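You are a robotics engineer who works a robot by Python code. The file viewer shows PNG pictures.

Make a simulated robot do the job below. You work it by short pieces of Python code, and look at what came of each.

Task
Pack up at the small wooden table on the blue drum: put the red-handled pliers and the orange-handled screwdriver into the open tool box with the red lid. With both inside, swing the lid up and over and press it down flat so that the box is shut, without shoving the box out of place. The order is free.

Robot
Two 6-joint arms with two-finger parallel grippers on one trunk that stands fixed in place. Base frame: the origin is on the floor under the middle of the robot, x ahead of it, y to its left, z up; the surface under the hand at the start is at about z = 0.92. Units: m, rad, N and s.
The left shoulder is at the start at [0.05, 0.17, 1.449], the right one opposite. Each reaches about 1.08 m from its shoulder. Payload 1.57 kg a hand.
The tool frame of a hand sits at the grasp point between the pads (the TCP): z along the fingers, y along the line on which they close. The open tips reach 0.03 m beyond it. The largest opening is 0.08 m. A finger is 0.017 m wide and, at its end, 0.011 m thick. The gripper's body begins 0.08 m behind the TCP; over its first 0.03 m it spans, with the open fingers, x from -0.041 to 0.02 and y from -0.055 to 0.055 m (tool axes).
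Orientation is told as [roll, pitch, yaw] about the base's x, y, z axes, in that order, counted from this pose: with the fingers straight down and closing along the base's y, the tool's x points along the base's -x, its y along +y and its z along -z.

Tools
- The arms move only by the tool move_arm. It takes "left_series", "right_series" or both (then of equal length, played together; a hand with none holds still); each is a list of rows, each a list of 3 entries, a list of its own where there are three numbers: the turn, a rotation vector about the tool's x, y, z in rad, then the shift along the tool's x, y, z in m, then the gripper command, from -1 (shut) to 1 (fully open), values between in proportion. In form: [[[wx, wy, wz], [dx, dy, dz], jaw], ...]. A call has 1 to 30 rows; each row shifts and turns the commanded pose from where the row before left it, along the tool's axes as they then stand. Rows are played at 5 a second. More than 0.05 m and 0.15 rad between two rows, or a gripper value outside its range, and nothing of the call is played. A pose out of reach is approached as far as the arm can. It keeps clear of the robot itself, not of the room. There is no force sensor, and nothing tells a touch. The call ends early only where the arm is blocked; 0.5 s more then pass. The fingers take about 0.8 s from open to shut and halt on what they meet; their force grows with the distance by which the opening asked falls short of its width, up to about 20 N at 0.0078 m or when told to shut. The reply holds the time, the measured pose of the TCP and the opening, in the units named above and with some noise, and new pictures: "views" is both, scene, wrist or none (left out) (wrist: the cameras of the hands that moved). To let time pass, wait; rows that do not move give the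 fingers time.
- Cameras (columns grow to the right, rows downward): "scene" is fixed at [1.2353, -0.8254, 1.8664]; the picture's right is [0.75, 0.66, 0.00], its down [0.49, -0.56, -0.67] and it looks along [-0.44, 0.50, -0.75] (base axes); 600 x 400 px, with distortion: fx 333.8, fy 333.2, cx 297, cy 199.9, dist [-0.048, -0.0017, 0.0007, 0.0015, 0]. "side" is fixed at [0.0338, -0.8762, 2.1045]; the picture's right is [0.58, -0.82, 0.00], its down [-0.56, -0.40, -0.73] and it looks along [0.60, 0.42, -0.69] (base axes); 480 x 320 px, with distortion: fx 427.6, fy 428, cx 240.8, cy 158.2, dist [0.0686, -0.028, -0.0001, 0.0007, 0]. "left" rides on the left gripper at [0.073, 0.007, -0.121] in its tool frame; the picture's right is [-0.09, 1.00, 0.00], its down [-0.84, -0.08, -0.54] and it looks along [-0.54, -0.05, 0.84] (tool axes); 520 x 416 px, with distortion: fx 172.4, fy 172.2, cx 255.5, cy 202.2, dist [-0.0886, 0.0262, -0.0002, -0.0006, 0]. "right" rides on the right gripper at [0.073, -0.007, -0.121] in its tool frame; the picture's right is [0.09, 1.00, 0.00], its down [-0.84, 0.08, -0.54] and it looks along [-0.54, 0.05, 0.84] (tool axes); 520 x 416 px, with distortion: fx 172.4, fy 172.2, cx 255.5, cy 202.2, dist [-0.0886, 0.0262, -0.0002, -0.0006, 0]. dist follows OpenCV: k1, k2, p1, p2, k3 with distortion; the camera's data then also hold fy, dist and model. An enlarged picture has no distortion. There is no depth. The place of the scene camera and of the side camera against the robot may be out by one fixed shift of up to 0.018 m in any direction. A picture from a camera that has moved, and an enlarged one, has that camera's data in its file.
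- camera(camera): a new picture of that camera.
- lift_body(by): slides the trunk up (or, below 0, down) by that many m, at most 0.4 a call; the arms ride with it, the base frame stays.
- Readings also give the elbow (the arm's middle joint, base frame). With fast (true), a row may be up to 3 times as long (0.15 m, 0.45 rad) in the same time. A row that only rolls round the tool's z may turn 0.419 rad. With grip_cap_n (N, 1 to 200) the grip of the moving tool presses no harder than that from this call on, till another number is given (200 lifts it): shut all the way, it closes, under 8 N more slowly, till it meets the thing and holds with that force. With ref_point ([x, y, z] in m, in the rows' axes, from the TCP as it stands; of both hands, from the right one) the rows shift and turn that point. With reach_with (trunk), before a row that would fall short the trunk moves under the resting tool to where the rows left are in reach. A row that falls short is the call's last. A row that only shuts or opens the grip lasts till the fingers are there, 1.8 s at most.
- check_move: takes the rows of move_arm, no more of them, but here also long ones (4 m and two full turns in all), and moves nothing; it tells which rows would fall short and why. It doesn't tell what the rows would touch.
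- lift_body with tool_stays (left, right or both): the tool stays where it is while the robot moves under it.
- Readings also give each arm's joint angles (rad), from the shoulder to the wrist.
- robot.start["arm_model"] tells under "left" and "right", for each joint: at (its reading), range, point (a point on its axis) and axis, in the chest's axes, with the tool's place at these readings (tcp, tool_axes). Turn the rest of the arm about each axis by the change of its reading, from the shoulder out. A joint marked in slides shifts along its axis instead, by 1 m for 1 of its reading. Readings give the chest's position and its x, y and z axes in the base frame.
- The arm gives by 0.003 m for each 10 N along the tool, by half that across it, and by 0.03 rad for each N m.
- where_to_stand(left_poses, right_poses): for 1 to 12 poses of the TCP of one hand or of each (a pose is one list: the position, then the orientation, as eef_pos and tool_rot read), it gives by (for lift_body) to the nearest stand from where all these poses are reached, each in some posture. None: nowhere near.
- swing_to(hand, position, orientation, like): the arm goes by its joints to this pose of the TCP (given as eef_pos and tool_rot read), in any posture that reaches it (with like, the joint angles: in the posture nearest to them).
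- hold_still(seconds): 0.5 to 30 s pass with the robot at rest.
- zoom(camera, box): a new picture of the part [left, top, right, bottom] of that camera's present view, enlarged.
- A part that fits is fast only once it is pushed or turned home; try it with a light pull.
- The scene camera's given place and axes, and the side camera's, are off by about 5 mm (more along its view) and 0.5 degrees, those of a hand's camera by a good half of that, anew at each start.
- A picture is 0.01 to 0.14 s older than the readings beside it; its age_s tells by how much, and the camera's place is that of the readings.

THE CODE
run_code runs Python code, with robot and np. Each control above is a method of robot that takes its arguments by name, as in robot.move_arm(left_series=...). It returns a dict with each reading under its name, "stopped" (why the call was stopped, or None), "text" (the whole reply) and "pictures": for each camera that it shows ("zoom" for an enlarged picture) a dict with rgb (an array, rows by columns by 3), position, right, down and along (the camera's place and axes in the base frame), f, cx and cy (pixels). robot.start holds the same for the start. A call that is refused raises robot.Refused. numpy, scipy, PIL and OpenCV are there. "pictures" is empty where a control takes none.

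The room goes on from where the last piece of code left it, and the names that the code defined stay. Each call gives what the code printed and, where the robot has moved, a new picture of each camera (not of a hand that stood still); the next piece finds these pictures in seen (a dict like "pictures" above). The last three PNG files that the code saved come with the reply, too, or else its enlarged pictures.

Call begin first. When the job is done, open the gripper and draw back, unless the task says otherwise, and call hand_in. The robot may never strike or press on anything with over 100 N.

Request:
begin()

```text
The code runs in /workdir/runs/start0.
t: 0.0
left_eef_pos: [0.7935, 0.1695, 1.2274]
left_tool_rot: [0.001, 0.002, 0.0]
left_grip_width: 0.08
left_joint angles: [0.0, 0.0, 0.154, 0.188, 0.0, -1.571, 0.0]
left_elbow: [0.6937, 0.1674, 1.4486]
right_eef_pos: [0.6512, -0.1701, 1.2278]
right_tool_rot: [0.001, 0.001, 0.0]
right_grip_width: 0.0799
right_joint angles: [0.0, 0.0, 0.098, 0.103, 0.0, -1.571, 0.0]
right_elbow: [0.5487, -0.1696, 1.4481]
trunk travel left (down, up): [-0.954, 0.016]
chest position: [0.0016, -0.0006, 1.449]
chest axes: [[1.0, 0.0, -0.0016], [0.0, 1.0, 0.0], [0.0016, 0.0, 1.0]]
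at 0 s; pictures: scene, right, left, side
```

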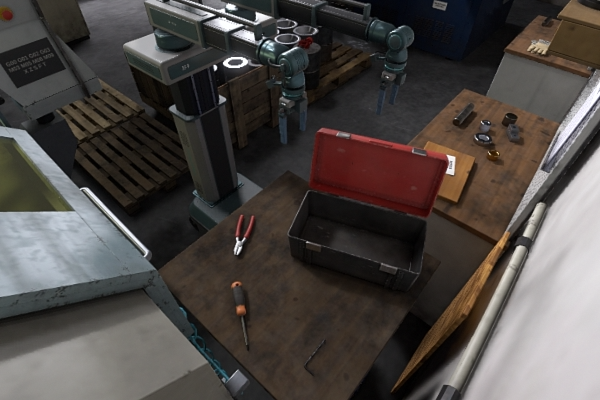

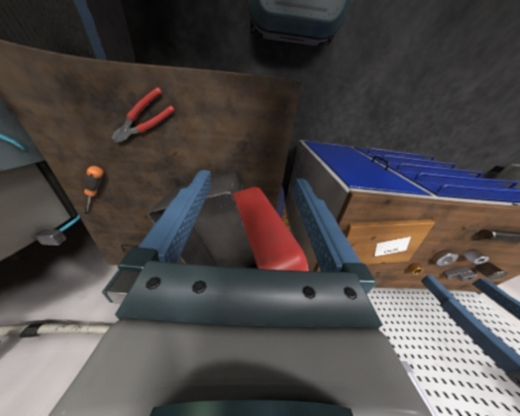

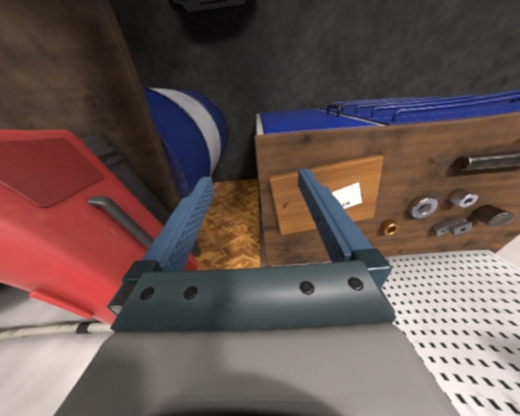

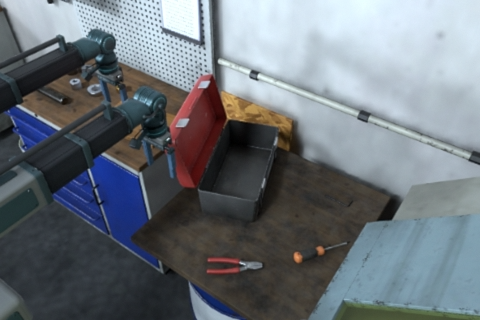

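```python
import json
print({k:v for k,v in robot.start.items() if k not in('pictures','text')})
for k,p in robot.start['pictures'].items(): print(k,{a:(np.round(b,4).tolist() if a not in('rgb','model') else None) for a,b in p.items()})
from PIL import Image
Z={}
Z['s1']=robot.zoom(camera='scene',box=[260,110,470,310])['pictures']['zoom']
Z['s2']=robot.zoom(camera='scene',box=[180,200,360,390])['pictures']['zoom']
Z['d1']=robot.zoom(camera='side',box=[140,60,320,240])['pictures']['zoom']
for k,p in Z.items(): print(k,p['rgb'].shape,{a:(np.round(b,4).tolist() if a not in('rgb','model') else None) for a,b in p.items()})
```

```text
{'stopped': None, 't': 0.0, 'left_eef_pos': [0.7935, 0.1695, 1.2274], 'left_tool_rot': [0.001, 0.002, 0.0], 'left_grip_width': 0.08, 'left_joint angles': [0.0, 0.0, 0.154, 0.188, 0.0, -1.571, 0.0], 'left_elbow': [0.6937, 0.1674, 1.4486], 'right_eef_pos': [0.6512, -0.1701, 1.2278], 'right_tool_rot': [0.001, 0.001, 0.0], 'right_grip_width': 0.0799, 'right_joint angles': [0.0, 0.0, 0.098, 0.103, 0.0, -1.571, 0.0], 'right_elbow': [0.5487, -0.1696, 1.4481], 'trunk travel left (down, up)': [-0.954, 0.016], 'chest position': [0.0016, -0.0006, 1.449], 'chest axes': [[1.0, 0.0, -0.0016], [0.0, 1.0, 0.0], [0.0016, 0.0, 1.0]], 'arm_model': {'left': {'at': [0.0, 0.00017, 0.15341, 0.18832, 0.0, -1.57027, 0.0], 'range': [[-1.8675, 1.8675], [0.0, 0.0], [0.0, 0.24435], [0.0, 0.24435], [-2.86234, 2.86234], [-2.00713, 2.00713], [-3.00197, 3.00197]], 'point': [[0.0479, 0.17, -0.1092], [0.0477, 0.17, 0.0008], [0.4811, 0.17, 0.0015], [0.6895, 0.17, 0.0018], [0.6895, 0.17, 0.0018], [0.7895, 0.17, 0.002], [0.7896, 0.17, -0.063]], 'axis': [[-0.0016, 0.0, 1.0], [0.0, 0.0, 0.0], [1.0, 0.0, 0.0016], [1.0, 0.0, 0.0016], [-1.0, 0.0, -0.0016], [0.0, -1.0, 0.0], [-0.0021, 0.0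, 1.0]], 'slides': [False, False, True, True, False, False, False], 'tcp': [0.7899, 0.17, -0.218], 'tool_axes': [[-1.0, 0.0, -0.0021], [0.0, 1.0, 0.0], [0.0021, 0.0, -1.0]]}, 'right': {'at': [0.0, 0.00017, 0.09756, 0.10228, 0.0, -1.57027, 0.0], 'range': [[-1.8675, 1.8675], [0.0, 0.0], [0.0, 0.24435], [0.0, 0.24435], [-2.86234, 2.86234], [-2.00713, 2.00713], [-3.00197, 3.00197]], 'point': [[0.0479, -0.17, -0.1092], [0.0477, -0.17, 0.0008], [0.4253, -0.17, 0.0014], [0.5475, -0.17, 0.0016], [0.5475, -0.17, 0.0016], [0.6475, -0.17, 0.0017], [0.6476, -0.17, -0.0633]], 'axis': [[0.0016, 0.0, -1.0], [0.0, 0.0, 0.0], [1.0, 0.0, 0.0016], [1.0, 0.0, 0.0016], [1.0, 0.0, 0.0016], [0.0, -1.0, 0.0001], [0.0021, -0.0001, -1.0]], 'slides': [False, False, True, True, False, False, False], 'tcp': [0.648, -0.17, -0.2183], 'tool_axes': [[-1.0, 0.0001, -0.0021], [0.0001, 1.0, -0.0001], [0.0021, -0.0001, -1.0]]}}}
scene {'position': [1.2353, -0.8254, 1.8664], 'right': [0.7543, 0.6565, 0.0], 'down': [0.4895, -0.5624, -0.6664], 'along': [-0.4375, 0.5027, -0.7456], 'f': 333.8, 'cx': 297.0, 'cy': 199.9, 'fy': 333.2, 'dist': [-0.048, -0.0017, 0.0007, 0.0015, 0.0], 'model': None, 'age_s': 0.045, 'rgb': None}
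right {'position': [0.5804, -0.1762, 1.3488], 'right': [-0.0911, 0.9959, 0.001], 'down': [0.8373, 0.0761, 0.5414], 'along': [0.5391, 0.0501, -0.8407], 'f': 172.4, 'cx': 255.5, 'cy': 202.2, 'fy': 172.2, 'dist': [-0.0886, 0.0262, -0.0002, -0.0006, 0.0], 'model': None, 'age_s': 0.019, 'rgb': None}
left {'position': [0.7203, 0.1755, 1.3485], 'right': [0.0933, 0.9956, -0.0004], 'down': [0.8378, -0.0784, 0.5404], 'along': [0.538, -0.0507, -0.8413], 'f': 172.4, 'cx': 255.5, 'cy': 202.2, 'fy': 172.2, 'dist': [-0.0886, 0.0262, -0.0002, -0.0006, 0.0], 'model': None, 'age_s': 0.028, 'rgb': None}
side {'position': [0.0338, -0.8762, 2.1045], 'right': [0.5767, -0.817, 0.0], 'down': [-0.5597, -0.3951, -0.7284], 'along': [0.5951, 0.4201, -0.6851], 'f': 427.6, 'cx': 240.8, 'cy': 158.2, 'fy': 428.0, 'dist': [0.0686, -0.028, -0.0001, 0.0007, 0.0], 'model': None, 'age_s': 0.027, 'rgb': None}
s1 (396, 600, 3) {'position': [1.2353, -0.8254, 1.8664], 'right': [0.7543, 0.6565, 0.0], 'down': [0.4895, -0.5624, -0.6664], 'along': [-0.4375, 0.5027, -0.7456], 'f': 648.4, 'cx': 165.4, 'cy': 177.8, 'age_s': 0.045, 'rgb': None}
s2 (396, 600, 3) {'position': [1.2353, -0.8254, 1.8664], 'right': [0.7543, 0.6565, 0.0], 'down': [0.4895, -0.5624, -0.6664], 'along': [-0.4375, 0.5027, -0.7456], 'f': 678.4, 'cx': 356.9, 'cy': -0.3, 'age_s': 0.045, 'rgb': None}
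d1 (320, 480, 3) {'position': [0.0338, -0.8762, 2.1045], 'right': [0.5767, -0.817, 0.0], 'down': [-0.5597, -0.3951, -0.7284], 'along': [0.5951, 0.4201, -0.6851], 'f': 763.4, 'cx': 259.1, 'cy': 174.4, 'age_s': 0.027, 'rgb': None}
at 0 s; pictures: 002_zoom.png, 003_zoom.png, 004_zoom.png
```

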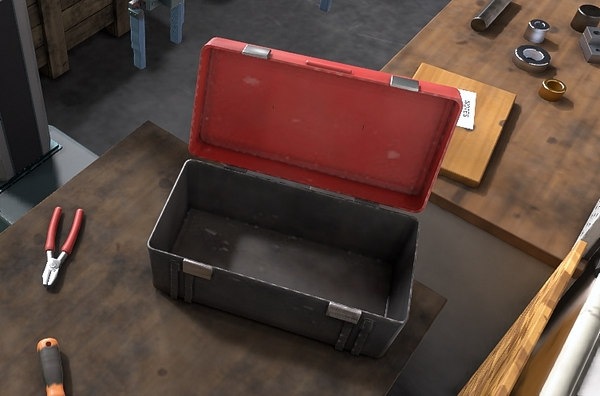

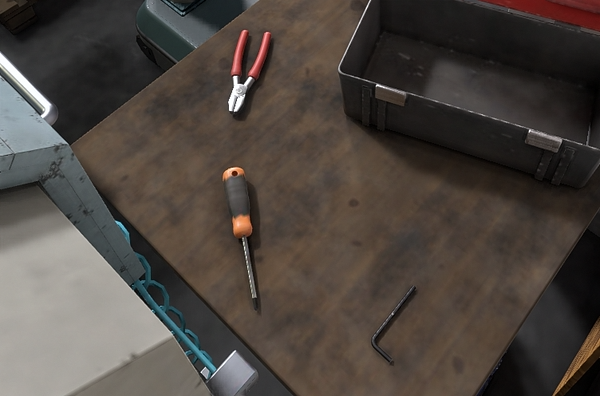

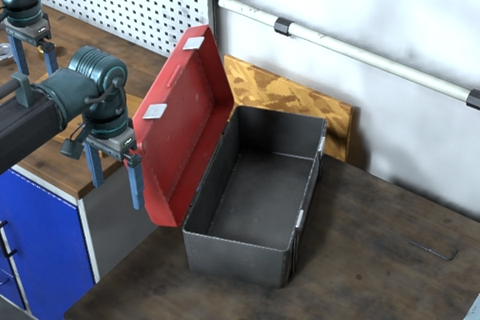

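```python
import cv2
from scipy.spatial.transform import Rotation as Rot
np.set_printoptions(precision=4,suppress=True)
def ray(p,u,v):
    fx=p['f'];fy=p.get('fy',fx)
    if p.get('dist') is not None:
        K=np.array([[fx,0,p['cx']],[0,fy,p['cy']],[0,0,1]])
        x,y=cv2.undistortPointsIter(np.array([[[u,v]]],float),K,np.array(p['dist'],float),None,None,(3,100,1e-9))[0,0]
    else: x,y=(u-p['cx'])/fx,(v-p['cy'])/fy
    d=x*np.array(p['right'])+y*np.array(p['down'])+np.array(p['along'])
    return np.array(p['position'],float),d/np.linalg.norm(d)
def onz(p,u,v,z):
    o,d=ray(p,u,v);return o+d*(z-o[2])/d[2]
def tri(*obs):
    A=np.zeros((3,3));b=np.zeros(3);rs=[]
    for p,u,v in obs:
        o,d=ray(p,u,v);M=np.eye(3)-np.outer(d,d);A+=M;b+=M@o;rs.append((o,M))
    X=np.linalg.solve(A,b)
    return X,np.array([np.linalg.norm(M@(X-o)) for o,M in rs])
def proj(p,X):
    X=np.atleast_2d(X)-np.array(p['position'])
    c=np.stack([X@np.array(p['right']),X@np.array(p['down']),X@np.array(p['along'])],1)
    fx=p['f'];fy=p.get('fy',fx)
    K=np.array([[fx,0,p['cx']],[0,fy,p['cy']],[0,0,1]])
    d=np.array(p['dist'],float) if p.get('dist') is not None else np.zeros(5)
    return cv2.projectPoints(c,np.zeros(3),np.zeros(3),K,d)[0][:,0]
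Z['d2']=robot.zoom(camera='side',box=[190,190,370,310])['pictures']['zoom']
S=robot.start['pictures']
s1,s2,d1,d2=Z['s1'],Z['s2'],Z['d1'],Z['d2']
print('box near-front top',tri((s1,148,244),(d1,291,251)))
print('box near-back top',tri((s1,187,160),(d1,184,230)))
print('box far-back top',tri((s1,419,217),(d1,238,106)))
print('box far-front top',tri((s1,407,321),(d1,327,119)))
print('latch1 lid',tri((s1,257,51),(d1,155,111)))
print('latch2 lid',tri((s1,405,84),(d1,194,43)))
print('catch1',tri((s1,198,269),(d1,301,218)))
print('catch2',tri((s1,343,313),(d1,321,145)))
print('hex',tri((s2,414,288),(d1,410,242)),tri((s2,373,342),(d1,449,259)))
print('table corner',tri((s1,148,121),(d1,64,316)))
```

```text
box near-front top (array([ 0.8223, -0.3917,  1.0425]), array([0.0006, 0.0006]))
box near-back top (array([ 0.7492, -0.203 ,  1.039 ]), array([0.0065, 0.0065]))
box far-back top (array([ 1.1161, -0.0557,  1.0365]), array([0.0026, 0.0026]))
box far-front top (array([ 1.1906, -0.2447,  1.0385]), array([0.0023, 0.0023]))
latch1 lid (array([ 0.8035, -0.1074,  1.2465]), array([0.0048, 0.0048]))
latch2 lid (array([ 1.0149, -0.0267,  1.2453]), array([0.0048, 0.0048]))
catch1 (array([ 0.9065, -0.3648,  1.0345]), array([0.0071, 0.0071]))
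catch2 (array([ 1.1134, -0.282 ,  1.0306]), array([0.0079, 0.0079]))
hex (array([ 1.0813, -0.5252,  0.9127]), array([0.0043, 0.0043])) (array([ 1.0833, -0.6133,  0.9153]), array([0.0058, 0.0058]))
table corner (array([ 0.5342, -0.0719,  0.9067]), array([0.0058, 0.0058]))
at 0 s; pictures: 005_zoom.png
```

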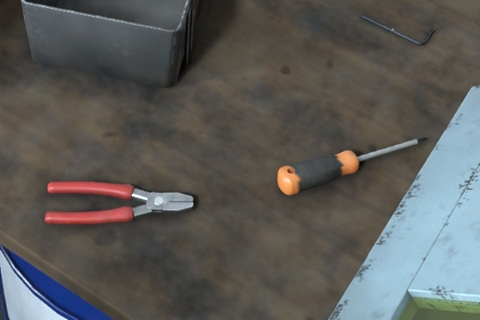

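```python
R0=S['right']
print('pl tip',tri((s2,234,111),(d2,193,202)),tri((s2,234,111),(d2,193,202),(R0,113,138)))
print('pl pivot',tri((s2,238,90),(d2,158,201)))
print('pl h1',tri((s2,244,32),(d2,46,218)),tri((s2,244,32),(d2,46,218),(R0,160,90)))
print('pl h2',tri((s2,267,34),(d2,49,188)),tri((s2,267,34),(d2,49,188),(R0,173,108)))
print('sd butt',tri((s2,233,173),(d2,283,182)),tri((s2,233,173),(d2,283,182),(R0,95,168)))
print('sd neck',tri((s2,243,235),(d2,358,159)))
print('sd tip',tri((s2,256,308),(d2,427,138)))
print(robot.check_move.__doc__)
for pos,yaw in [([0.66,-0.48,0.93],0),([0.80,-0.64,0.93],0),([0.88,-0.26,0.95],0)]:
    print(robot.where_to_stand(right_poses=[pos+[0,0,yaw]])['text'])
```

```text
pl tip (array([ 0.6912, -0.4995,  0.9259]), array([0.0049, 0.0049])) (array([ 0.6916, -0.504 ,  0.935 ]), array([0.0057, 0.0081, 0.0053]))
pl pivot (array([ 0.6668, -0.4671,  0.9283]), array([0.0062, 0.0062]))
pl h1 (array([ 0.576 , -0.3706,  0.9195]), array([0.0074, 0.0074])) (array([ 0.5801, -0.3752,  0.9264]), array([0.0062, 0.0111, 0.0071]))
pl h2 (array([ 0.6105, -0.3471,  0.9192]), array([0.0068, 0.0068])) (array([ 0.6142, -0.3518,  0.9263]), array([0.0058, 0.0104, 0.0067]))
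sd butt (array([ 0.7743, -0.5749,  0.9302]), array([0.0059, 0.0059])) (array([ 0.7735, -0.5785,  0.9386]), array([0.0065, 0.0083, 0.0049]))
sd neck (array([ 0.8566, -0.6315,  0.9294]), array([0.0044, 0.0044]))
sd tip (array([ 0.9401, -0.686 ,  0.9215]), array([0.0046, 0.0046]))
None
by: -0.3
by: None
by: None
at 0 s; pictures: scene, side
```

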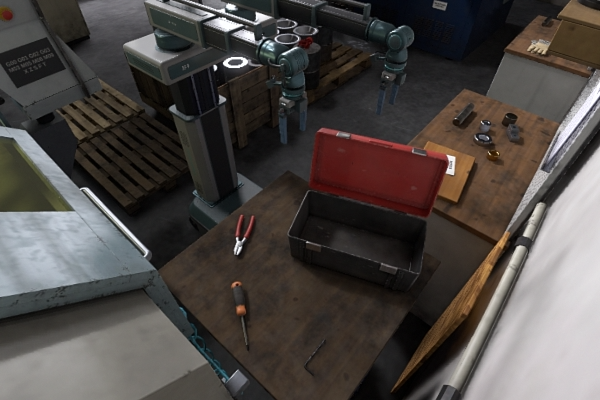

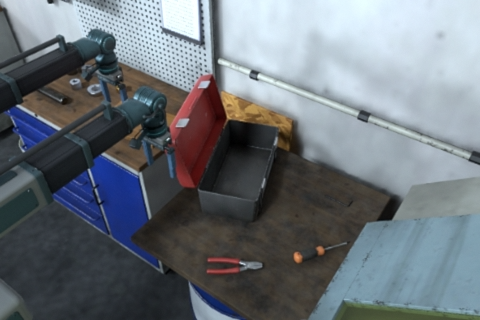

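```python
for dz in [0.02,0.05,0.1,0.3]:
    print(dz,robot.check_move(right_series=[[[0,0,0],[0,0,dz],1]])['text'])
print(robot.check_move(right_series=[[[0,0,0],[0,-0.3,0],1]])['text'])
print(robot.check_move(right_series=[[[0,0,0],[-0.2,0,0],1]])['text'])
print(robot.check_move(right_series=[[[0,0,0],[-0.28,0,0],1]])['text'])
print(robot.check_move(right_series=[[[0,0,0],[0.19,0,0],1]])['text'])
print(robot.check_move(left_series=[[[0,0,0],[0.3,0,0],1]])['text'])
for z in [0.92,0.93,0.94,0.95,0.96,1.0]:
  print(z,robot.where_to_stand(right_poses=[[0.88,-0.26,z,0,0,0]])['text'],robot.where_to_stand(right_poses=[[0.80,-0.60,z,0,0,0]])['text'])
```

```text
0.02 right hand would fall short: row 1 (row 1: the arm can't take that pose from this posture; short by 0.02 m and 0.0 rad; no clear posture reaches the last pose from here; with reach_with the robot looks for a place from which the rows are in reach)
0.05 right hand would fall short: row 1 (row 1: the arm can't take that pose from this posture; short by 0.049 m and 0.0 rad; the last pose is in reach with the trunk moved by -0.05 m; with reach_with the robot looks for a place from which the rows are in reach)
0.1 right hand would fall short: row 1 (row 1: the arm can't take that pose from this posture; short by 0.099 m and 0.0 rad; the last pose is in reach with the trunk moved by -0.1 m; with reach_with the robot looks for a place from which the rows are in reach)
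0.3 right hand would fall short: row 1 (row 1: the arm can't take that pose from this posture; short by 0.299 m and 0.0 rad; the last pose is in reach with the trunk moved by -0.3 m; with reach_with the robot looks for a place from which the rows are in reach)
every row is in reach
every row is in reach
right hand would fall short: row 1 (row 1: joint 2, 3 at its end (1 is at the shoulder); short by 0.008 m and 0.0 rad; no clear posture reaches the last pose from here; with reach_with the robot looks for a place from which the rows are in reach)
every row is in reach
every row is in reach
0.92 by: None by: None
0.93 by: None by: None
0.94 by: None by: None
0.95 by: None by: None
0.96 by: None by: None
1.0 by: None by: None
at 0 s; pictures: scene, side
```

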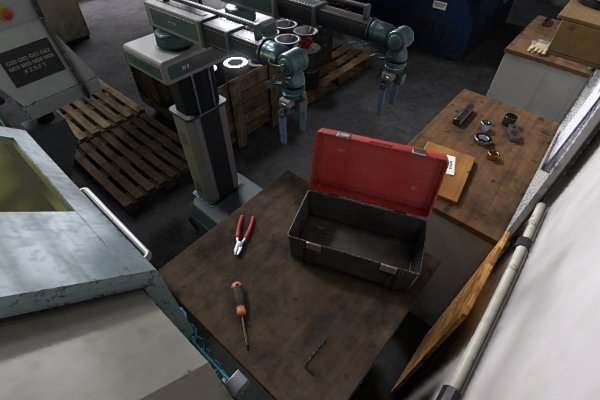

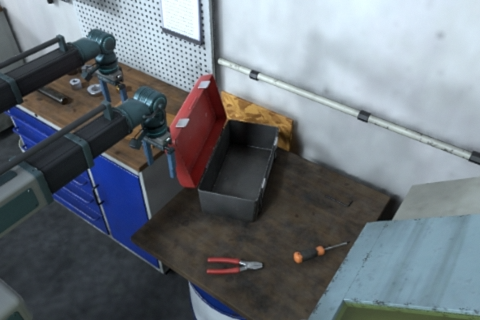

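```python
print('bench corner',tri((S['left'],257,135),(S['right'],350,191),(S['side'],137,170)))
print('bench edge',onz(S['left'],500,113,0.9))
RD=np.diag([-1.,1,-1])
def Rof(rpy): return Rot.from_euler('xyz',rpy).as_matrix()@RD
def rpyof(R): return Rot.from_matrix(R@RD).as_euler('xyz')
st=dict(robot.start)
JAW={'left':1.,'right':1.}
def upd(r):
    for k,v in r.items():
        if k not in('pictures',): st[k]=v
    if r.get('stopped'): print('STOPPED',r['stopped'])
    return r
def pose(h): return np.array(st[h+'_eef_pos']),Rof(st[h+'_tool_rot'])
def show(h='right'): print(h,'t',st['t'],st[h+'_eef_pos'],st[h+'_tool_rot'],'w',st[h+'_grip_width'],'q',st[h+'_joint angles'],'chest',st['chest position'])
LT=0.22
def rows_from(poses,p,R,jaw):
    rows=[]
    for p1,R1 in poses:
        rows.append([Rot.from_matrix(R.T@R1).as_rotvec().tolist(),(R.T@(p1-p)).tolist(),jaw]);p,R=p1,R1
    return rows
def plan(h,xy,R1=None,step=0.03,astep=0.1):
    p,R=pose(h)
    if R1 is None: R1=R
    W=p-LT*R[:,2]
    W1=np.array([xy[0]-LT*R1[0,2],xy[1]-LT*R1[1,2],W[2]])
    rv=Rot.from_matrix(R1@R.T).as_rotvec()
    n=max(1,int(np.ceil(max(np.linalg.norm(W1-W)/step,np.linalg.norm(rv)/astep))))
    while True:
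        ps=[]
        for i in range(1,n+1):
            Ri=Rot.from_rotvec(rv*i/n).as_matrix()@R
            ps.append((W+(W1-W)*i/n+LT*Ri[:,2],Ri))
        rows=rows_from(ps,p,R,JAW[h])
        if max(np.linalg.norm(r[1]) for r in rows)<=step*1.05: return rows
        n+=1
def go(h,xy,R1=None,step=0.03,astep=0.1,check=True,**kw):
    rows=plan(h,xy,R1,step,astep)
    if check and len(rows)<=30:
        c=robot.check_move(**{h+'_series':rows})['text']
        if 'every row' not in c: print('CHECK',c); return None
    for i in range(0,len(rows),30):
        r=upd(robot.move_arm(**{h+'_series':rows[i:i+30]},**kw))
        if r.get('stopped'): break
    show(h);return r
def lift(by):
    r=upd(robot.lift_body(by=float(by)));show();return r
def grip(h,j,n=1,**kw):
    JAW[h]=j
    r=upd(robot.move_arm(**{h+'_series':[[[0,0,0],[0,0,0],j]]*n},**kw));show(h);return r
r=go('left',[0.46,0.27],Rof([0,0,0.2]))
print(r['text'])
```

```text
bench corner (array([0.8118, 0.1706, 0.8698]), array([0.0027, 0.0149, 0.0162]))
bench edge [0.8065 0.7627 0.9   ]
left t 3.5 [0.4598, 0.2701, 1.2275] [-0.004, -0.004, 0.196] w 0.08 q [0.241, 0.0, 0.002, 0.016, 0.005, -1.566, -0.047] chest [0.0018, 0.0004, 1.4489]
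t: 3.5
left_eef_pos: [0.4598, 0.2701, 1.2275]
left_tool_rot: [-0.004, -0.004, 0.196]
left_grip_width: 0.08
left_joint angles: [0.241, 0.0, 0.002, 0.016, 0.005, -1.566, -0.047]
left_elbow: [0.3597, 0.2446, 1.45]
right_eef_pos: [0.6513, -0.17, 1.2281]
right_tool_rot: [0.001, 0.001, 0.0]
right_grip_width: 0.0799
right_joint angles: [0.0, 0.0, 0.098, 0.103, 0.0, -1.573, 0.0]
right_elbow: [0.5523, -0.1708, 1.4496]
left joints allow a turn about the tool's z of: [2.967, -2.967]
trunk travel left (down, up): [-0.954, 0.016]
chest position: [0.0018, 0.0004, 1.4489]
chest axes: [[1.0, 0.0, -0.0011], [0.0, 1.0, -0.0001], [0.0011, 0.0001, 1.0]]
at 4 s; pictures: scene, left, side
```

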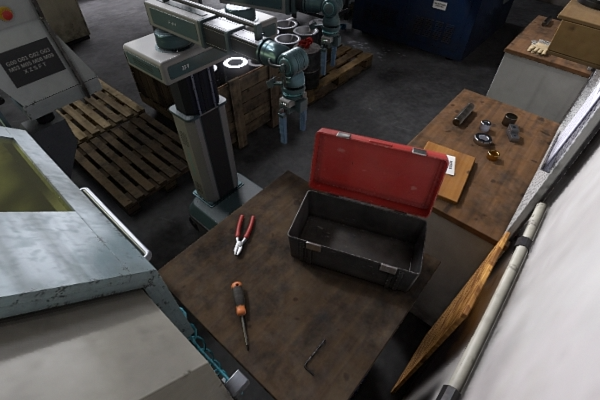

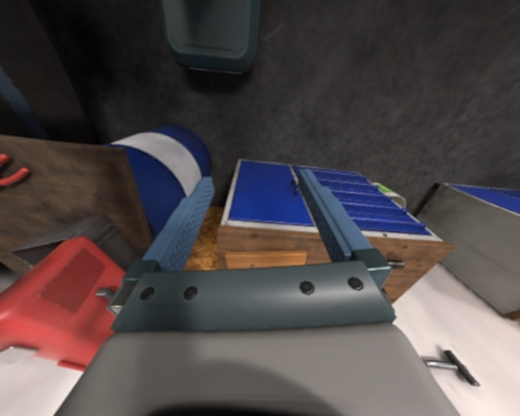

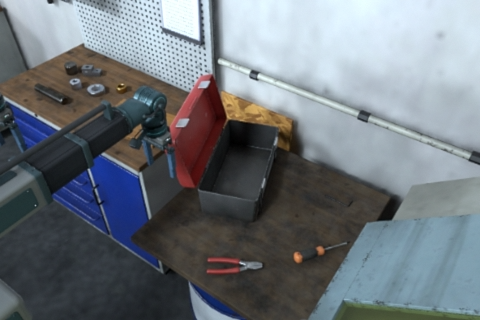

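```python
print('machine corner',tri((S['scene'],157,272),(S['side'],367,223)))
print('machine b',tri((S['scene'],80,188),(S['side'],300,320)))
r=go('right',[0.635,-0.42],Rof([0,0,np.radians(-55)]))
def cam(c='right'): return robot.camera(camera=c)['pictures'][c]
def big(p,name,box=None,s=2):
    im=Image.fromarray(p['rgb'])
    if box: im=im.crop(box)
    im.resize((im.width*s,im.height*s),Image.LANCZOS).save(name)
A=cam();big(A,'a.png')
```

```text
machine corner (array([ 0.7754, -0.749 ,  1.2373]), array([0.0053, 0.0053]))
machine b (array([ 0.4388, -0.7453,  1.2688]), array([0.0089, 0.0089]))
right t 5.9 [0.6373, -0.4206, 1.2271] [0.002, 0.002, -0.96] w 0.0799 q [0.405, 0.0, 0.117, 0.12, 0.002, -1.571, 0.555] chest [0.0018, 0.0, 1.4486]
at 6 s; pictures: scene, right, side, a.png
```

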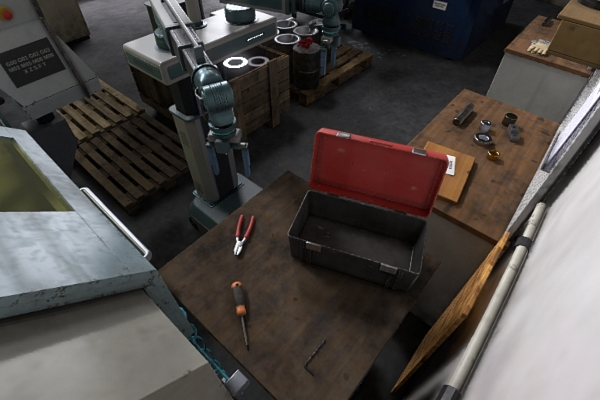

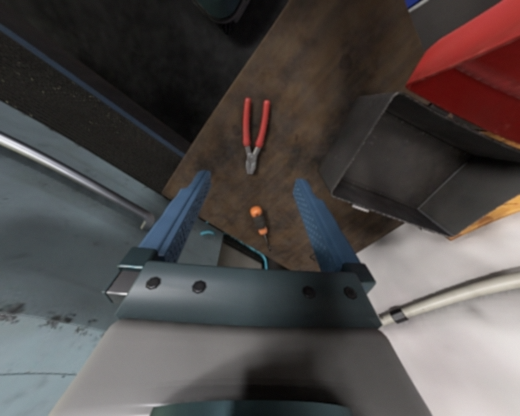

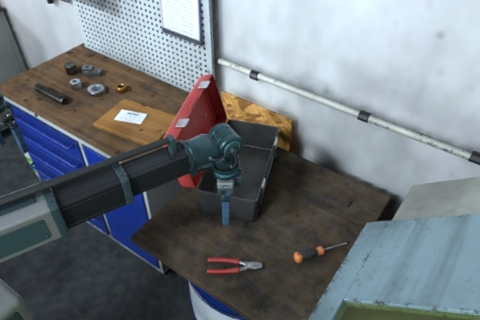

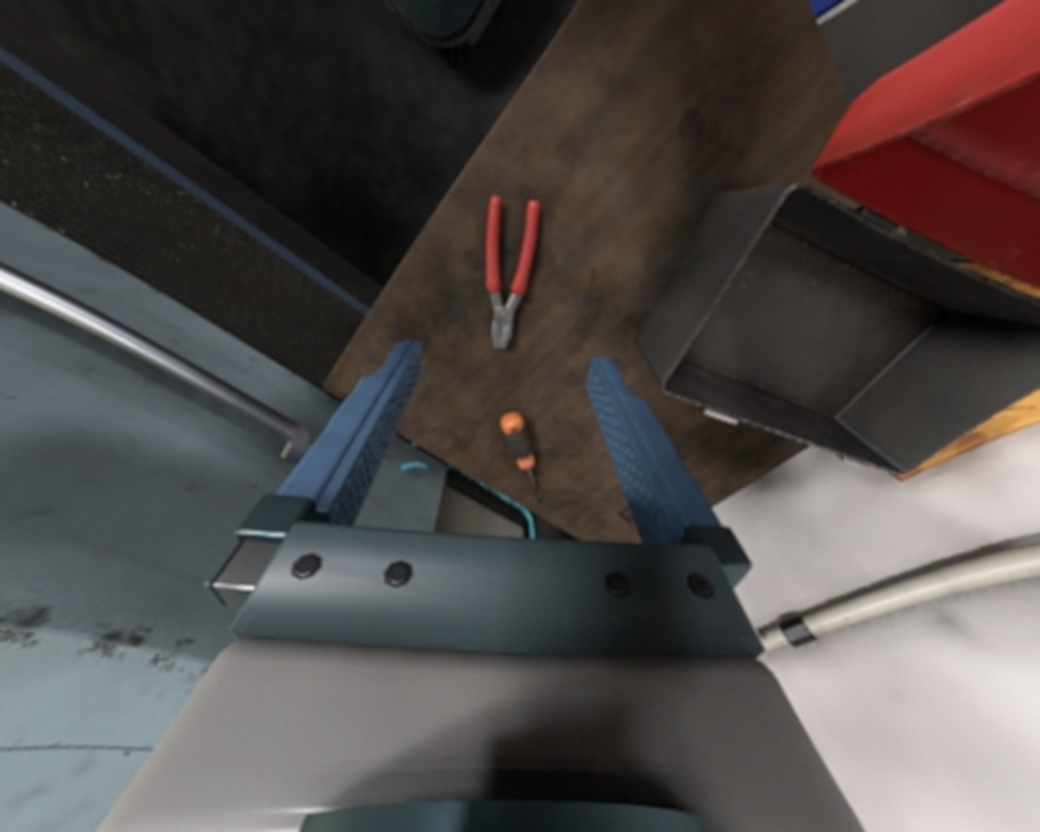

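```python
r=lift(-0.19)
B=cam();zB=robot.zoom(camera='right',box=[180,60,340,240])['pictures']['zoom']
print(zB['rgb'].shape,zB['f'],zB['cx'],zB['cy'])
```

```text
right t 8.6 [0.6371, -0.4191, 1.0379] [0.0, 0.001, -0.957] w 0.0799 q [0.403, 0.0, 0.117, 0.12, 0.0, -1.571, 0.555] chest [0.0008, 0.0007, 1.2582]
(417, 520, 3) 376.8 248.9 332.4
at 9 s; pictures: scene, right, left, side, 041_zoom.png
```

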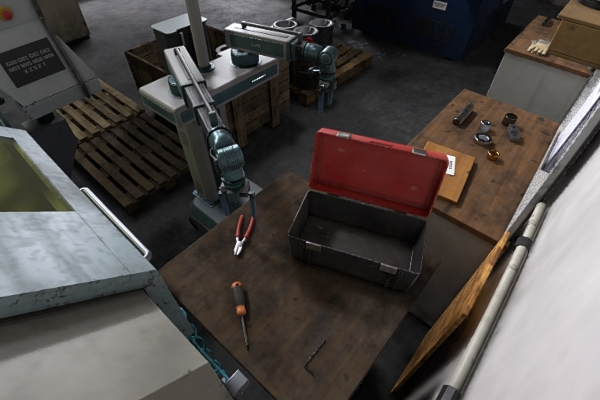

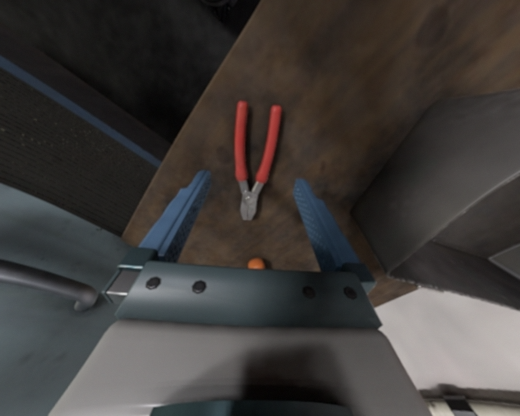

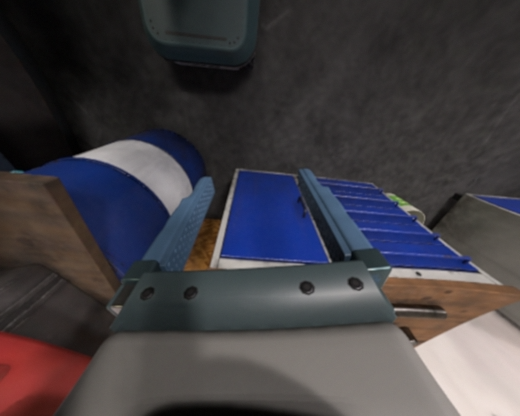

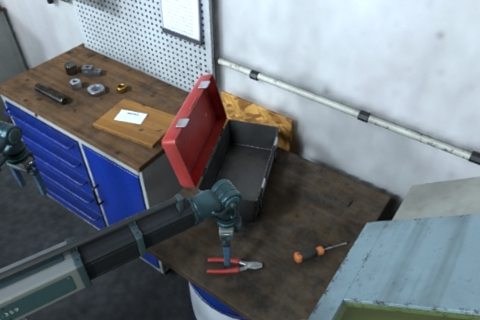

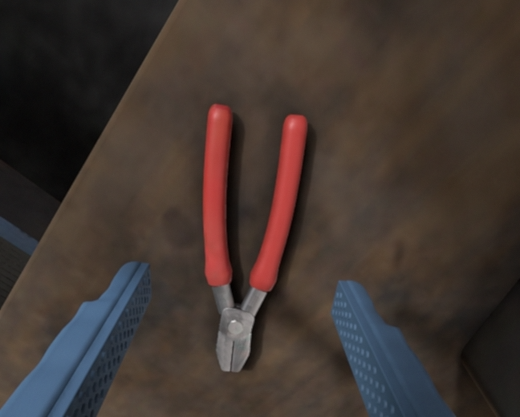

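```python
Rp=Rof([0,0,np.radians(-55)])
c0=np.array([0.637,-0.419]);ey=Rp[:2,1]
go('right',c0-0.07*ey,Rp); robot.hold_still(seconds=0.5)
zC=robot.zoom(camera='right',box=[230,60,390,240])['pictures']['zoom']
go('right',c0+0.04*ey,Rp); robot.hold_still(seconds=0.5)
zD=robot.zoom(camera='right',box=[150,60,310,240])['pictures']['zoom']
```

```text
right t 9.6 [0.5786, -0.4597, 1.0364] [0.001, 0.001, -0.957] w 0.0799 q [0.503, 0.0, 0.099, 0.103, 0.002, -1.569, 0.454] chest [0.0007, 0.0006, 1.2578]
right t 11.3 [0.6715, -0.3959, 1.0374] [-0.003, 0.001, -0.967] w 0.0799 q [0.351, 0.0, 0.127, 0.131, 0.0, -1.573, 0.616] chest [0.0009, 0.0007, 1.2578]
at 12 s; pictures: scene, right, side, 046_zoom.png, 050_zoom.png
```

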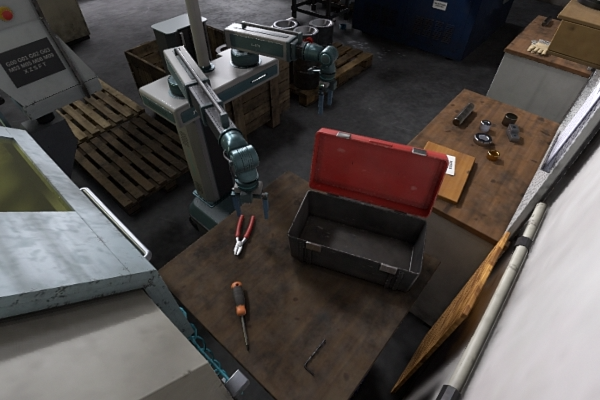

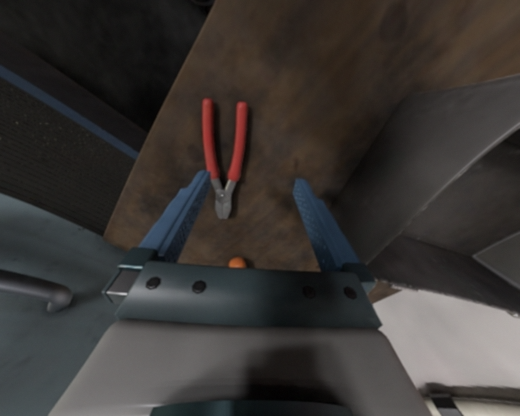

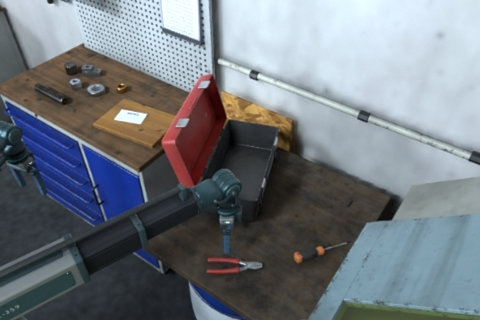

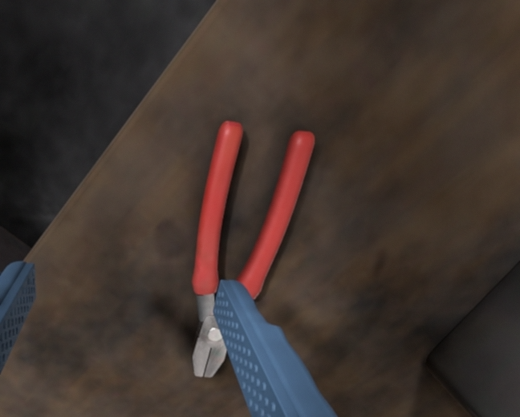

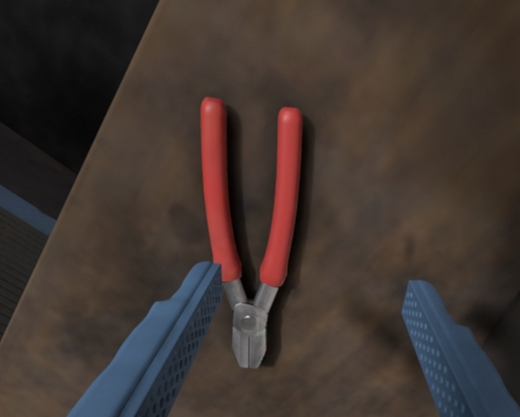

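```python
print('h1',tri((zB,220,107),(zC,232,124),(zD,212,100)))
print('h2',tri((zB,296,117),(zC,303,134),(zD,290,110)))
print('piv',tri((zB,235,326),(zC,214,334),(zD,249,323)))
print('tip',tri((zB,231,371),(zC,203,376),(zD,249,367)))
print('n1',tri((zB,219,282),(zC,205,289),(zD,229,277)))
print('n2',tri((zB,262,286),(zD,272,282)))
print('spot',tri((zB,177,222),(zC,170,236),(zD,183,215)))
print('spot2',tri((zB,398,254),(zC,381,262),(zD,410,249)))
# table plane by photo-consistency
def ortho(p,z,xs,ys):
    X,Y=np.meshgrid(xs,ys);P=np.stack([X.ravel(),Y.ravel(),np.full(X.size,z)],1)
    uv=proj(p,P).reshape(X.shape+(2,)).astype(np.float32)
    return cv2.remap(p['rgb'],uv[...,0],uv[...,1],cv2.INTER_LINEAR)
xs=np.arange(0.65,0.70,0.0005);ys=np.arange(-0.38,-0.31,0.0005)
for z in np.arange(0.905,0.935,0.003):
    a=ortho(zC,z,xs,ys).mean(2);b=ortho(zD,z,xs,ys).mean(2)
    a=cv2.GaussianBlur(a,(0,0),2)-cv2.GaussianBlur(a,(0,0),15);b=cv2.GaussianBlur(b,(0,0),2)-cv2.GaussianBlur(b,(0,0),15)
    print(round(z,3),round(np.corrcoef(a.ravel(),b.ravel())[0,1],3))
p,R=pose('right')
print(proj(zD,[p+R@[0,0.04,0.03],p+R@[0,-0.04,0.03]]))
```

```text
h1 (array([ 0.5829, -0.3802,  0.9264]), array([0.0005, 0.0004, 0.0001]))
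h2 (array([ 0.6172, -0.3574,  0.925 ]), array([0.0008, 0.0005, 0.0003]))
piv (array([ 0.6746, -0.4795,  0.9308]), array([0.0014, 0.0009, 0.0006]))
tip (array([ 0.6972, -0.5123,  0.9316]), array([0.0009, 0.0007, 0.0002]))
n1 (array([ 0.6446, -0.4597,  0.9283]), array([0.0003, 0.0002, 0.0004]))
n2 (array([ 0.6687, -0.4438,  0.9282]), array([0.0008, 0.0008]))
spot (array([ 0.6008, -0.4476,  0.9212]), array([0.0008, 0.0022, 0.0014]))
spot2 (array([ 0.7259, -0.3693,  0.9197]), array([0.0014, 0.0007, 0.0013]))
0.905 -0.019
0.908 0.249
0.911 0.559
0.914 0.717
0.917 0.798
0.92 0.787
0.923 0.679
0.926 0.507
0.929 0.298
0.932 0.094
0.935 -0.082
[[409.0073 292.034 ]
 [230.9199 277.158 ]]
at 12 s; pictures: none, as the robot has not moved
```

```python
Rp=Rof([0,0,np.radians(-55.9)])
g=np.array([0.6475,-0.438])+0.002*Rp[:2,1]
go('right',g,Rp); 
lift(0.975-st['right_eef_pos'][2])
print(g)
E=robot.zoom(camera='right',box=[150,100,350,280])['pictures']['zoom']
robot.zoom(camera='scene',box=[200,180,300,270]);
```

```text
right t 12.7 [0.6471, -0.4377, 1.0385] [0.0, -0.004, -0.973] w 0.0799 q [0.419, 0.0, 0.124, 0.127, -0.002, -1.564, 0.555] chest [0.0009, 0.0007, 1.2578]
right t 13.9 [0.6464, -0.4374, 0.9747] [0.002, -0.006, -0.975] w 0.0799 q [0.421, 0.0, 0.124, 0.127, -0.002, -1.566, 0.555] chest [0.0013, 0.0002, 1.1951]
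[ 0.6492 -0.4369]
at 14 s; pictures: scene, right, left, side, 055_zoom.png, 056_zoom.png
```

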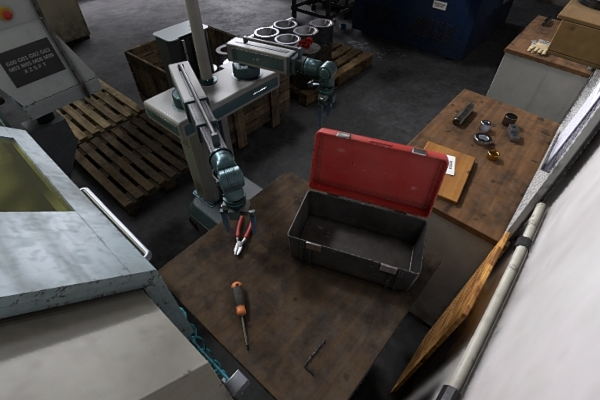

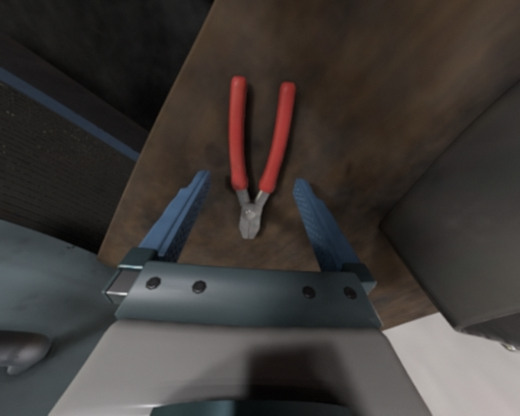

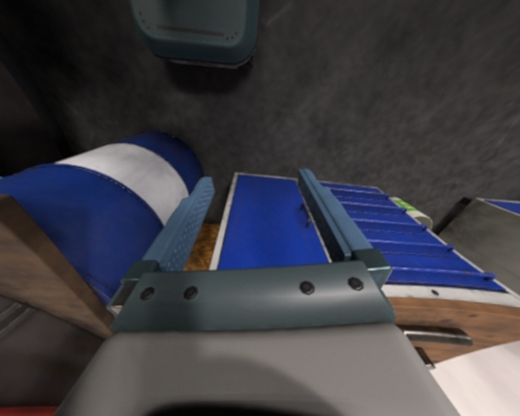

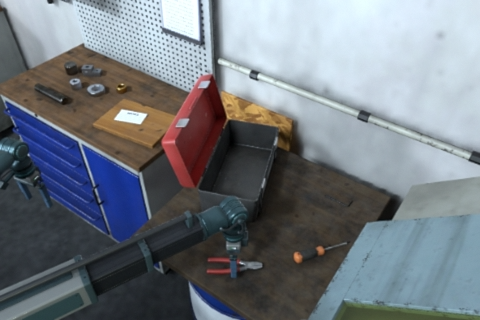

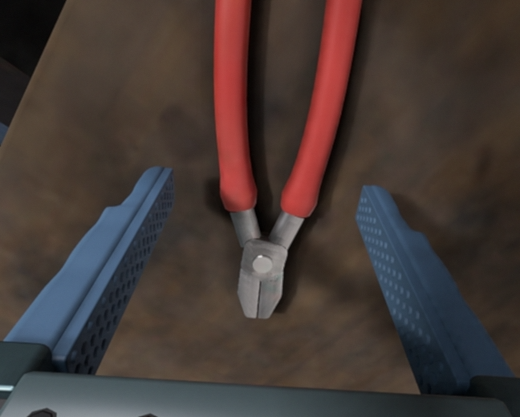

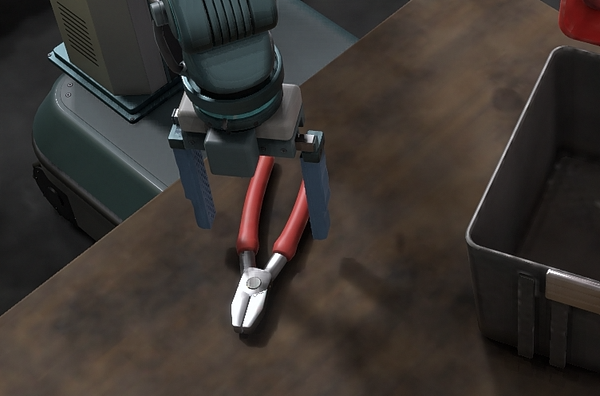

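```python
print(tri((zC,214,334),(zD,249,323),(E,262,264)))
lift(0.9525-st['right_eef_pos'][2])
grip('right',0.45)
grip('right',-1,grip_cap_n=200)
robot.hold_still(seconds=0.5)
robot.zoom(camera='right',box=[150,100,350,280]);
lift(0.03)
robot.zoom(camera='right',box=[150,100,350,280]);
robot.zoom(camera='side',box=[190,220,290,290]);
```

```text
(array([ 0.6748, -0.48  ,  0.9318]), array([0.0001, 0.0005, 0.0006]))
right t 14.9 [0.6466, -0.437, 0.9525] [0.002, -0.005, -0.975] w 0.0799 q [0.421, 0.0, 0.124, 0.127, -0.002, -1.566, 0.555] chest [0.0006, -0.0006, 1.1718]
right t 15.6 [0.6469, -0.4365, 0.9525] [0.0, -0.003, -0.975] w 0.0578 q [0.419, 0.0, 0.124, 0.127, -0.002, -1.566, 0.555] chest [0.0007, -0.0006, 1.1718]
right t 16.9 [0.6468, -0.4371, 0.9525] [0.006, -0.002, -0.974] w 0.0492 q [0.422, 0.0, 0.124, 0.127, 0.005, -1.566, 0.552] chest [0.0007, -0.0005, 1.1718]
right t 18.3 [0.6472, -0.4374, 0.9829] [0.008, 0.0, -0.975] w 0.0492 q [0.422, 0.0, 0.124, 0.127, 0.005, -1.566, 0.552] chest [0.0023, 0.0001, 1.2033]
at 18 s; pictures: scene, right, left, side, 062_zoom.png, 064_zoom.png, 065_zoom.png
```

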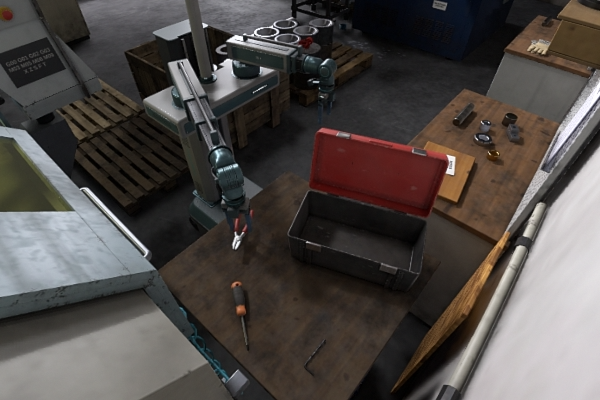

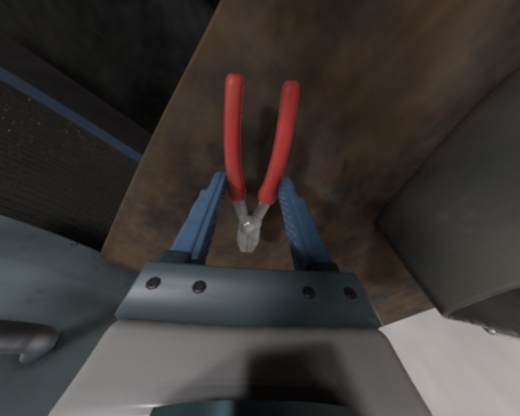

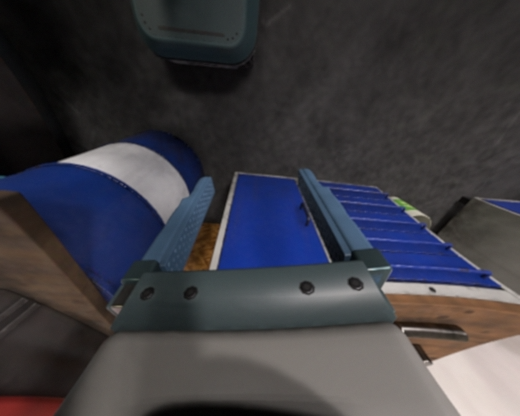

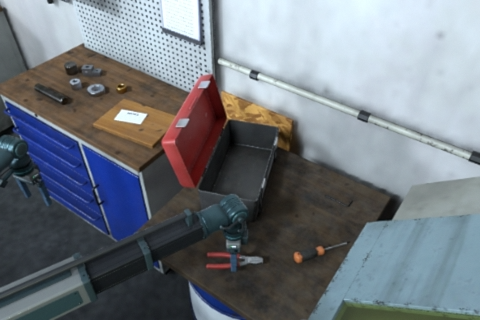

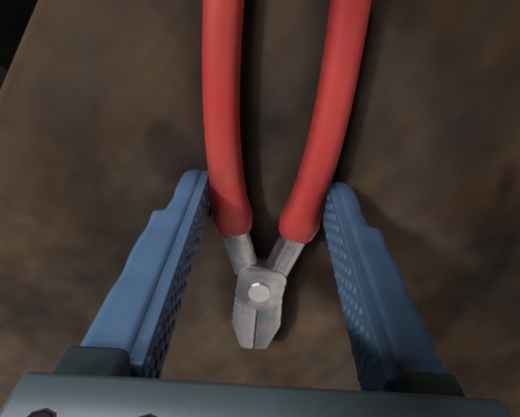

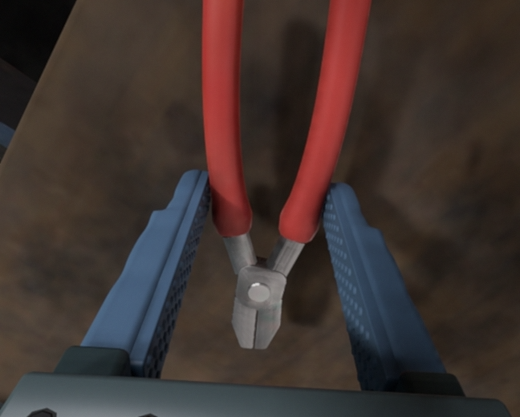

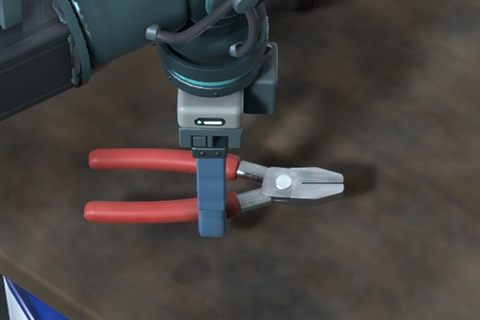

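```python
lift(1.15-st['right_eef_pos'][2])
Rb=Rof([0,0,np.radians(21.8)])
go('right',[0.72,-0.42],Rb,step=0.02,astep=0.08)
robot.hold_still(seconds=0.5)
F1=cam();big(F1,'a.png')
go('right',[0.86,-0.33],Rb,step=0.02,astep=0.08)
robot.hold_still(seconds=0.5)
F2=cam();big(F2,'b.png')
```

```text
right t 20.7 [0.6465, -0.4363, 1.1496] [0.008, 0.0, -0.975] w 0.0492 q [0.422, 0.0, 0.124, 0.127, 0.005, -1.566, 0.552] chest [0.0013, -0.0001, 1.3713]
right t 24.6 [0.7208, -0.4199, 1.1498] [-0.005, 0.002, 0.376] w 0.0492 q [0.356, 0.0, 0.155, 0.159, -0.007, -1.569, -0.733] chest [0.0013, 0.0, 1.3712]
right t 27.7 [0.8578, -0.3297, 1.1487] [-0.001, -0.002, 0.386] w 0.0492 q [0.195, 0.0, 0.209, 0.213, 0.0, -1.567, -0.581] chest [0.0017, 0.0002, 1.3712]
at 28 s; pictures: scene, right, left, side, a.png, b.png
```

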